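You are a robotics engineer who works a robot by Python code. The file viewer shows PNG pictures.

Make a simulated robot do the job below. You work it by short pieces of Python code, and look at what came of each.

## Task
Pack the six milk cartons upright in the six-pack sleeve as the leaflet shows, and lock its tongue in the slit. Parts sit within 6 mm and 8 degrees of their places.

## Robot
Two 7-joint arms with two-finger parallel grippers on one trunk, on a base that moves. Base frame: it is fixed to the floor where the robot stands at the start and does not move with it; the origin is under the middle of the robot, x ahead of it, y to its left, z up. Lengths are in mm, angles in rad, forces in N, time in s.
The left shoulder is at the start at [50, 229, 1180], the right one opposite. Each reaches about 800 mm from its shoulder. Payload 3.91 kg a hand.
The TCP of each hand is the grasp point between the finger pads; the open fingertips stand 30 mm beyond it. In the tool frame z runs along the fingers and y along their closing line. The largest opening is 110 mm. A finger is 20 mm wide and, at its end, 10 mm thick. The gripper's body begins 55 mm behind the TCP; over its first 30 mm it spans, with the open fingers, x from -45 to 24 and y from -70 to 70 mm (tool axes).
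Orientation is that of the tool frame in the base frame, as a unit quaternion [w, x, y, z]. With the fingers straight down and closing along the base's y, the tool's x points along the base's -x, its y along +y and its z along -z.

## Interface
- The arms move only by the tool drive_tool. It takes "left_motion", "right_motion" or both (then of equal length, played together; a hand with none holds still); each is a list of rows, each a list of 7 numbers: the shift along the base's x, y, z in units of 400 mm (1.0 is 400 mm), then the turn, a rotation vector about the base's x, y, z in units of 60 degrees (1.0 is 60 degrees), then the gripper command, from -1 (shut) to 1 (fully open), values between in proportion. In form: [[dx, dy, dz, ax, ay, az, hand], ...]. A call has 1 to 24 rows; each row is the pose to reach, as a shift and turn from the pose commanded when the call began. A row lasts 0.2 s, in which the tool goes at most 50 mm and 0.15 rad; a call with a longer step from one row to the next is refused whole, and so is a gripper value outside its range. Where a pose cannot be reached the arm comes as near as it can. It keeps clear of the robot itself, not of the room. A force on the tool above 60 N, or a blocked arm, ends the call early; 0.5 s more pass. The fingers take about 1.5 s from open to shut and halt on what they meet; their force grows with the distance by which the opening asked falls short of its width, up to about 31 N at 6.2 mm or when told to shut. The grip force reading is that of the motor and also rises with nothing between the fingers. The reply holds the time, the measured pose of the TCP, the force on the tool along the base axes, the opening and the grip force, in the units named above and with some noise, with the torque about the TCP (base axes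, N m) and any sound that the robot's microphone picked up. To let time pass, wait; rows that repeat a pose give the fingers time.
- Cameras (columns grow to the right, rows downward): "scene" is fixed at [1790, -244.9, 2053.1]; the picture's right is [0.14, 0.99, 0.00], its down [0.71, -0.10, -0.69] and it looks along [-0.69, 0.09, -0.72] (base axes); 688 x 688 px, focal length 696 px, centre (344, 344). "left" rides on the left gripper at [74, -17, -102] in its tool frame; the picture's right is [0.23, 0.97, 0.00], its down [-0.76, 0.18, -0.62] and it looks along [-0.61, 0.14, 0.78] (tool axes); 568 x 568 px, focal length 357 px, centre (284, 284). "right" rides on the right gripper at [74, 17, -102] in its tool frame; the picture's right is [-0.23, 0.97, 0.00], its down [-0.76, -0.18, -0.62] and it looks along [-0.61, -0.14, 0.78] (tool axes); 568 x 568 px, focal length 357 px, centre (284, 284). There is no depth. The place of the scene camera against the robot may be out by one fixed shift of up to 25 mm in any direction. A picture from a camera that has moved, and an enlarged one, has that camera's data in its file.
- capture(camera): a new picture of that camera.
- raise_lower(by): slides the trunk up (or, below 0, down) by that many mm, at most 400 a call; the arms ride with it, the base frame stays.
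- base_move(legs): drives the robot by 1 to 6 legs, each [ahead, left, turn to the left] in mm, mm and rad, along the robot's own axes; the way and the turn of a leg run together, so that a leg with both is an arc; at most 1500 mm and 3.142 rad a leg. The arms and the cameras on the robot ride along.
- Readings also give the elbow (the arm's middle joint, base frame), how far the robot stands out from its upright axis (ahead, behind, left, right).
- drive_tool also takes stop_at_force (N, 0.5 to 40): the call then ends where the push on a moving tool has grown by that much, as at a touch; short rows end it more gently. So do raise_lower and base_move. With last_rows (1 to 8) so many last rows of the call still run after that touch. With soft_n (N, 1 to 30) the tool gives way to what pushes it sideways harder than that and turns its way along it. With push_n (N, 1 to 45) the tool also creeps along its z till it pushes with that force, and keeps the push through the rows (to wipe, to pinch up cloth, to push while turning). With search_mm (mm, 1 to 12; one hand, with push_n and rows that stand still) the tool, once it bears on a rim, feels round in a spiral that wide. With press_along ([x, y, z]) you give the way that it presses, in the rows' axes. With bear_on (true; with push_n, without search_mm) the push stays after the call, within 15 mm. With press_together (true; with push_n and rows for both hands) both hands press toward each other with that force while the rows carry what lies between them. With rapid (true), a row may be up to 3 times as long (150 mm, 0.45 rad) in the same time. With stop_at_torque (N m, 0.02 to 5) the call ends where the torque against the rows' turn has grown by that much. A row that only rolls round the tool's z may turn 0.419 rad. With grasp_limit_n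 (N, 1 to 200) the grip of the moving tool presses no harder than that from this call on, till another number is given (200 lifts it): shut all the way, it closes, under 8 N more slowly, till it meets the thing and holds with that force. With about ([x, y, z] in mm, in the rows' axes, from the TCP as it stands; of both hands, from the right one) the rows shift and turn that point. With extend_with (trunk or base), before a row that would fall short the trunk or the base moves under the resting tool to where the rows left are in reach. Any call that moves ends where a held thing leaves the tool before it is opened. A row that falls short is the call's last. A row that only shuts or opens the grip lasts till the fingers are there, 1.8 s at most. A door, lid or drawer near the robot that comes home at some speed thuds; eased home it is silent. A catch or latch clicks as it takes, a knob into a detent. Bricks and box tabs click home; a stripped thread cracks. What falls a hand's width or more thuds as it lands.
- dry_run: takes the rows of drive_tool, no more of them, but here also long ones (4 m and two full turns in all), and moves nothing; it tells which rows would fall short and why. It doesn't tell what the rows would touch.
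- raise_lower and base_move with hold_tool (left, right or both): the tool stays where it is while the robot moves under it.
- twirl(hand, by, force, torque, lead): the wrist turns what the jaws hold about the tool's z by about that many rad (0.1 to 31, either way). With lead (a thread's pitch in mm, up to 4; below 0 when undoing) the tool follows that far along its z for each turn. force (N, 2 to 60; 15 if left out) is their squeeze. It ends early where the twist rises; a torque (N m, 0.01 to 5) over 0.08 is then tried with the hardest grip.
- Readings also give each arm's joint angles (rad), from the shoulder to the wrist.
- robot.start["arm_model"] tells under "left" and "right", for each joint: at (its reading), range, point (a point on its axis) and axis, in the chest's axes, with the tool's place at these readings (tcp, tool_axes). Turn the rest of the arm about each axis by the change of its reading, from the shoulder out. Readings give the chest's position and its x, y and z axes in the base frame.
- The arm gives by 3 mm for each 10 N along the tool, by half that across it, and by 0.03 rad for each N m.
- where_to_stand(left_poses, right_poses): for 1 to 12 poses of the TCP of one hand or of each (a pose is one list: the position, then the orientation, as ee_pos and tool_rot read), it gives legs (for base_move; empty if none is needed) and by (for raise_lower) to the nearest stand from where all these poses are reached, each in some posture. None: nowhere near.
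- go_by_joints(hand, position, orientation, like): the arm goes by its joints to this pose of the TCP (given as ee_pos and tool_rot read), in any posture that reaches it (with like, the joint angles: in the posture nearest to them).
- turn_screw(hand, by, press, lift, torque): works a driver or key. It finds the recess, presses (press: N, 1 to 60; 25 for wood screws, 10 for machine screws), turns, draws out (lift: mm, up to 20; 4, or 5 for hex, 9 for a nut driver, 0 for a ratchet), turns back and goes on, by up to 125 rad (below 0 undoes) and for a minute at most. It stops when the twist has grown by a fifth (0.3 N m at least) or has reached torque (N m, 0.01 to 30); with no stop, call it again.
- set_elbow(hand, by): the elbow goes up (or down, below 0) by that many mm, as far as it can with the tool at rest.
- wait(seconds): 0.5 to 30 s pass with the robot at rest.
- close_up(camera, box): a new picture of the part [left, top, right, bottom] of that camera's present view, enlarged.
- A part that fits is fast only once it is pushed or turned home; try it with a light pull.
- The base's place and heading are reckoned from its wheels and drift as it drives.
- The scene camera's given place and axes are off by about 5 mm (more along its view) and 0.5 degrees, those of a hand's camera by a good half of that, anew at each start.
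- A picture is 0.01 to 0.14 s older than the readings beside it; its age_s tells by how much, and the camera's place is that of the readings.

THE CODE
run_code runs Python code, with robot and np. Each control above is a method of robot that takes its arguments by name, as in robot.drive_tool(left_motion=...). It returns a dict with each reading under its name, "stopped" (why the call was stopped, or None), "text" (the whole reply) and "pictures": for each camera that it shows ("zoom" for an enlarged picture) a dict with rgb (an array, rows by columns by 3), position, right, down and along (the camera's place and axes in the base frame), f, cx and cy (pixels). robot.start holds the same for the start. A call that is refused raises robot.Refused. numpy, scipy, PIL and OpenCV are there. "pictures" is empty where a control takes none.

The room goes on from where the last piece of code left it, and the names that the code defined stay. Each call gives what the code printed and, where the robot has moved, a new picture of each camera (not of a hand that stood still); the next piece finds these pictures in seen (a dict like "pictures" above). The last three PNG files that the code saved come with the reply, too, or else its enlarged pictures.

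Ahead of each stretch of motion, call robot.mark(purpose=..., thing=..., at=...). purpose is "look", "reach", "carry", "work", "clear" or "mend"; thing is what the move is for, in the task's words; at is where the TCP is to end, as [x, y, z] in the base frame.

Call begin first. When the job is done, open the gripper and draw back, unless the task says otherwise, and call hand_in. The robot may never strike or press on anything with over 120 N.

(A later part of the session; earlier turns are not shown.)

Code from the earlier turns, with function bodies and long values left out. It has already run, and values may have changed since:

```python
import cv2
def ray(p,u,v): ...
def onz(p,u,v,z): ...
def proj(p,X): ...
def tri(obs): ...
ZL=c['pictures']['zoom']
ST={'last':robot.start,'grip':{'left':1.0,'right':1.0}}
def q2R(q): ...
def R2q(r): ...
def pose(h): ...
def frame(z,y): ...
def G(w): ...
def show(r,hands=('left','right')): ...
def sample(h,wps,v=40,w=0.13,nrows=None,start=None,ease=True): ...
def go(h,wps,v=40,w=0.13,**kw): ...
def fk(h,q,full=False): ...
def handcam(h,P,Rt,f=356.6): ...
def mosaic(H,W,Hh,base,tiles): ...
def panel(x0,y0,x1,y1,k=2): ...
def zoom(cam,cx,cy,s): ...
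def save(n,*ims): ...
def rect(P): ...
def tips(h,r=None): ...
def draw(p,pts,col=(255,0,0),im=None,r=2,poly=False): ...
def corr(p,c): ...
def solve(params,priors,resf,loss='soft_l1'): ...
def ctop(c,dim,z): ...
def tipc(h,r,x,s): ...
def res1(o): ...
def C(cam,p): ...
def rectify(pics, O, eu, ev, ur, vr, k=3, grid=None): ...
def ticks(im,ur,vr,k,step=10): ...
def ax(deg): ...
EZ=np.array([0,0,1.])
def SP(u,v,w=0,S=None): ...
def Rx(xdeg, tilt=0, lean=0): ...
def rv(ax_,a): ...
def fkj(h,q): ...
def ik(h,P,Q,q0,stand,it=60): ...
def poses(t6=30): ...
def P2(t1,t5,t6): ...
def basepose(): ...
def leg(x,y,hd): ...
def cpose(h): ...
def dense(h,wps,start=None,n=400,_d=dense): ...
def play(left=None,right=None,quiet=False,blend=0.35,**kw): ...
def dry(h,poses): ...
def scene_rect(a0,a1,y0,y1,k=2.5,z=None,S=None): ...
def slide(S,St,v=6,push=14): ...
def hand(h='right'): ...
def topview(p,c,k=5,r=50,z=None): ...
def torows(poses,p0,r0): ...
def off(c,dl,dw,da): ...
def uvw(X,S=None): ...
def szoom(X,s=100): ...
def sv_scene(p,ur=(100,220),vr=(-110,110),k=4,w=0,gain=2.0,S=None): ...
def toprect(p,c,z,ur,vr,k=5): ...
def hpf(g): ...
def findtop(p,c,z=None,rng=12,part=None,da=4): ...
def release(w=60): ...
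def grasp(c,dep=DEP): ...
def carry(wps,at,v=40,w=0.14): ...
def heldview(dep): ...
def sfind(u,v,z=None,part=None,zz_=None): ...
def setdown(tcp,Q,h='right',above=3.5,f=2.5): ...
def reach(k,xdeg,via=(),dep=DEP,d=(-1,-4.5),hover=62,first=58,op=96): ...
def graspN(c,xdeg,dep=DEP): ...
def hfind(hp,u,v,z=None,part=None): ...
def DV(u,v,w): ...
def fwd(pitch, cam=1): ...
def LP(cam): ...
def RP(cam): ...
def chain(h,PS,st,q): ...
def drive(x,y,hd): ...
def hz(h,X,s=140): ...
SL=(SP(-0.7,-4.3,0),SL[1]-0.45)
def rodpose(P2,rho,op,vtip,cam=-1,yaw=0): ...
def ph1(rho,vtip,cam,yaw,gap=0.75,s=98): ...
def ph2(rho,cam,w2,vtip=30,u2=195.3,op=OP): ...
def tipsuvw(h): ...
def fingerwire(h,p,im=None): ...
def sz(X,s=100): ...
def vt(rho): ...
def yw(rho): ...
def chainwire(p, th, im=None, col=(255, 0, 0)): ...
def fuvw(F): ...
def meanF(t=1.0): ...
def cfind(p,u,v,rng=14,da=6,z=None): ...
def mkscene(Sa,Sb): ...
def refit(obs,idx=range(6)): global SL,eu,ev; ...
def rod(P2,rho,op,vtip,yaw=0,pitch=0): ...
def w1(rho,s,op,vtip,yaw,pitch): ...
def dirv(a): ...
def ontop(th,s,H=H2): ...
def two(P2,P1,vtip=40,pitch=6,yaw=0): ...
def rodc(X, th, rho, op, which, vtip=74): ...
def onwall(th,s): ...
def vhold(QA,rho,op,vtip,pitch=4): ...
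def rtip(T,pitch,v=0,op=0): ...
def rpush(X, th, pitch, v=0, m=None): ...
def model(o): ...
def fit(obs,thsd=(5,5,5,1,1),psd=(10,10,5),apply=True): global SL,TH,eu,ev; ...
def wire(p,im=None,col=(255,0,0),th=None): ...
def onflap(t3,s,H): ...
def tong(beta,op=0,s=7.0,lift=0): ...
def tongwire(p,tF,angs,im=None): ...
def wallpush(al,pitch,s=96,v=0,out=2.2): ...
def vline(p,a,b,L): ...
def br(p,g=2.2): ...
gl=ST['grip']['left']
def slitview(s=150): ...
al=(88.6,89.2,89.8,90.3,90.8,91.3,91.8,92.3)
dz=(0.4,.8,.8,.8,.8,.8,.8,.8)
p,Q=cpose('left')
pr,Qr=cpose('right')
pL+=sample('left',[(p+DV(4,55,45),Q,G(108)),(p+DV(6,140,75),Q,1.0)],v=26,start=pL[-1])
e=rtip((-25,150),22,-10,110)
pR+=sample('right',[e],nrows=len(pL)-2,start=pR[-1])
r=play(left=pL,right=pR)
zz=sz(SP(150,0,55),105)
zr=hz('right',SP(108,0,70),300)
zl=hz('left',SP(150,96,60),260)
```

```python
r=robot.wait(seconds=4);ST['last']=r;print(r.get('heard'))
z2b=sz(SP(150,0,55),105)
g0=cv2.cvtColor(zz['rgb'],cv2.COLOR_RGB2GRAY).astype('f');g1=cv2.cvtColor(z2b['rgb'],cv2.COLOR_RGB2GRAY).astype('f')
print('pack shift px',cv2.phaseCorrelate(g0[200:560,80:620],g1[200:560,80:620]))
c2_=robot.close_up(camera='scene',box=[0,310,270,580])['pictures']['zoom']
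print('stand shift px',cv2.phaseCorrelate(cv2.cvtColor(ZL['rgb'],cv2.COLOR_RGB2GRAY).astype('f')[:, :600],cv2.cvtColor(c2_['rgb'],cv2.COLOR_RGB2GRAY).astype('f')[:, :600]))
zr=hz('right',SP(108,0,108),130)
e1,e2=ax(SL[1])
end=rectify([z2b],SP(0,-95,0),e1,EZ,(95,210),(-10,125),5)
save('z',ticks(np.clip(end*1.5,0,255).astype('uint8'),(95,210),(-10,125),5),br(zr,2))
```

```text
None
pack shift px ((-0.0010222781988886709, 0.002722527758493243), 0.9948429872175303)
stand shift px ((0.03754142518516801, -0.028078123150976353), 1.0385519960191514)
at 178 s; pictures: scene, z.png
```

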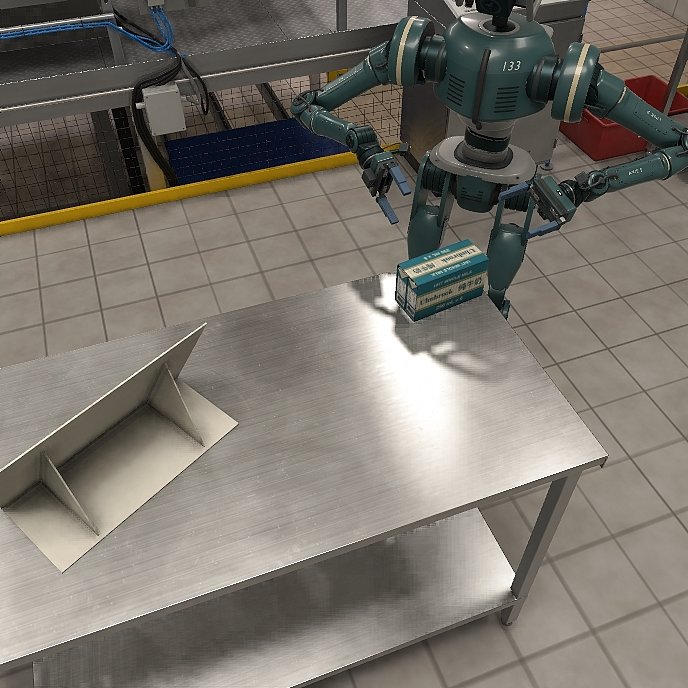

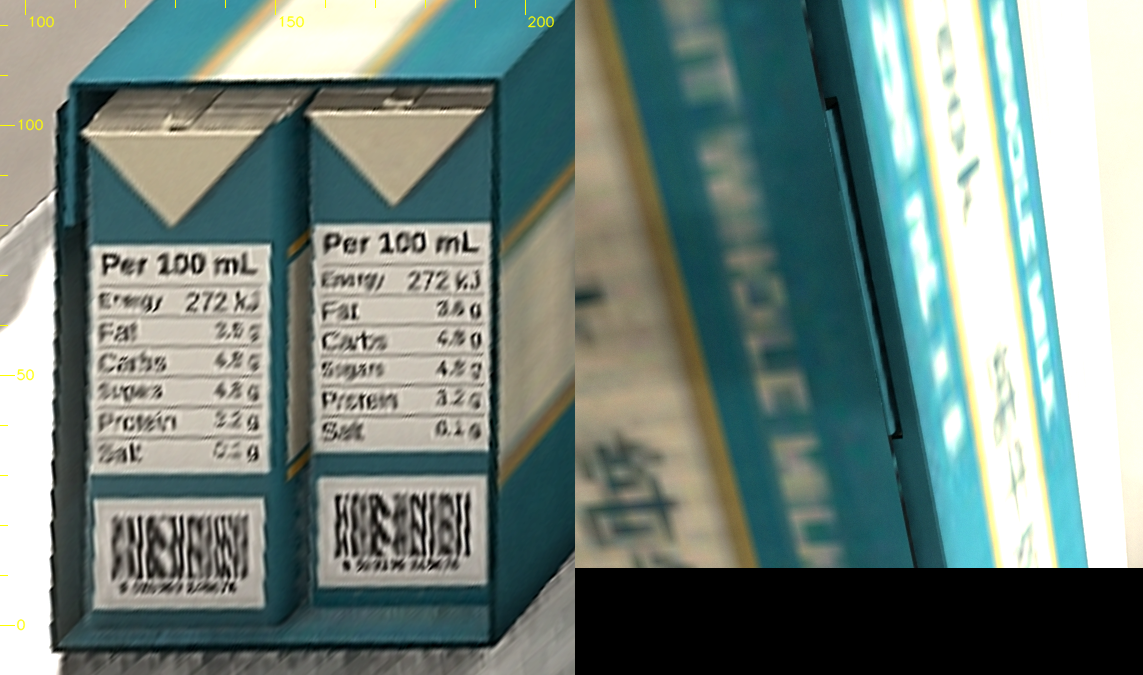

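Request:
hand_in()

```text
Handed in.
```

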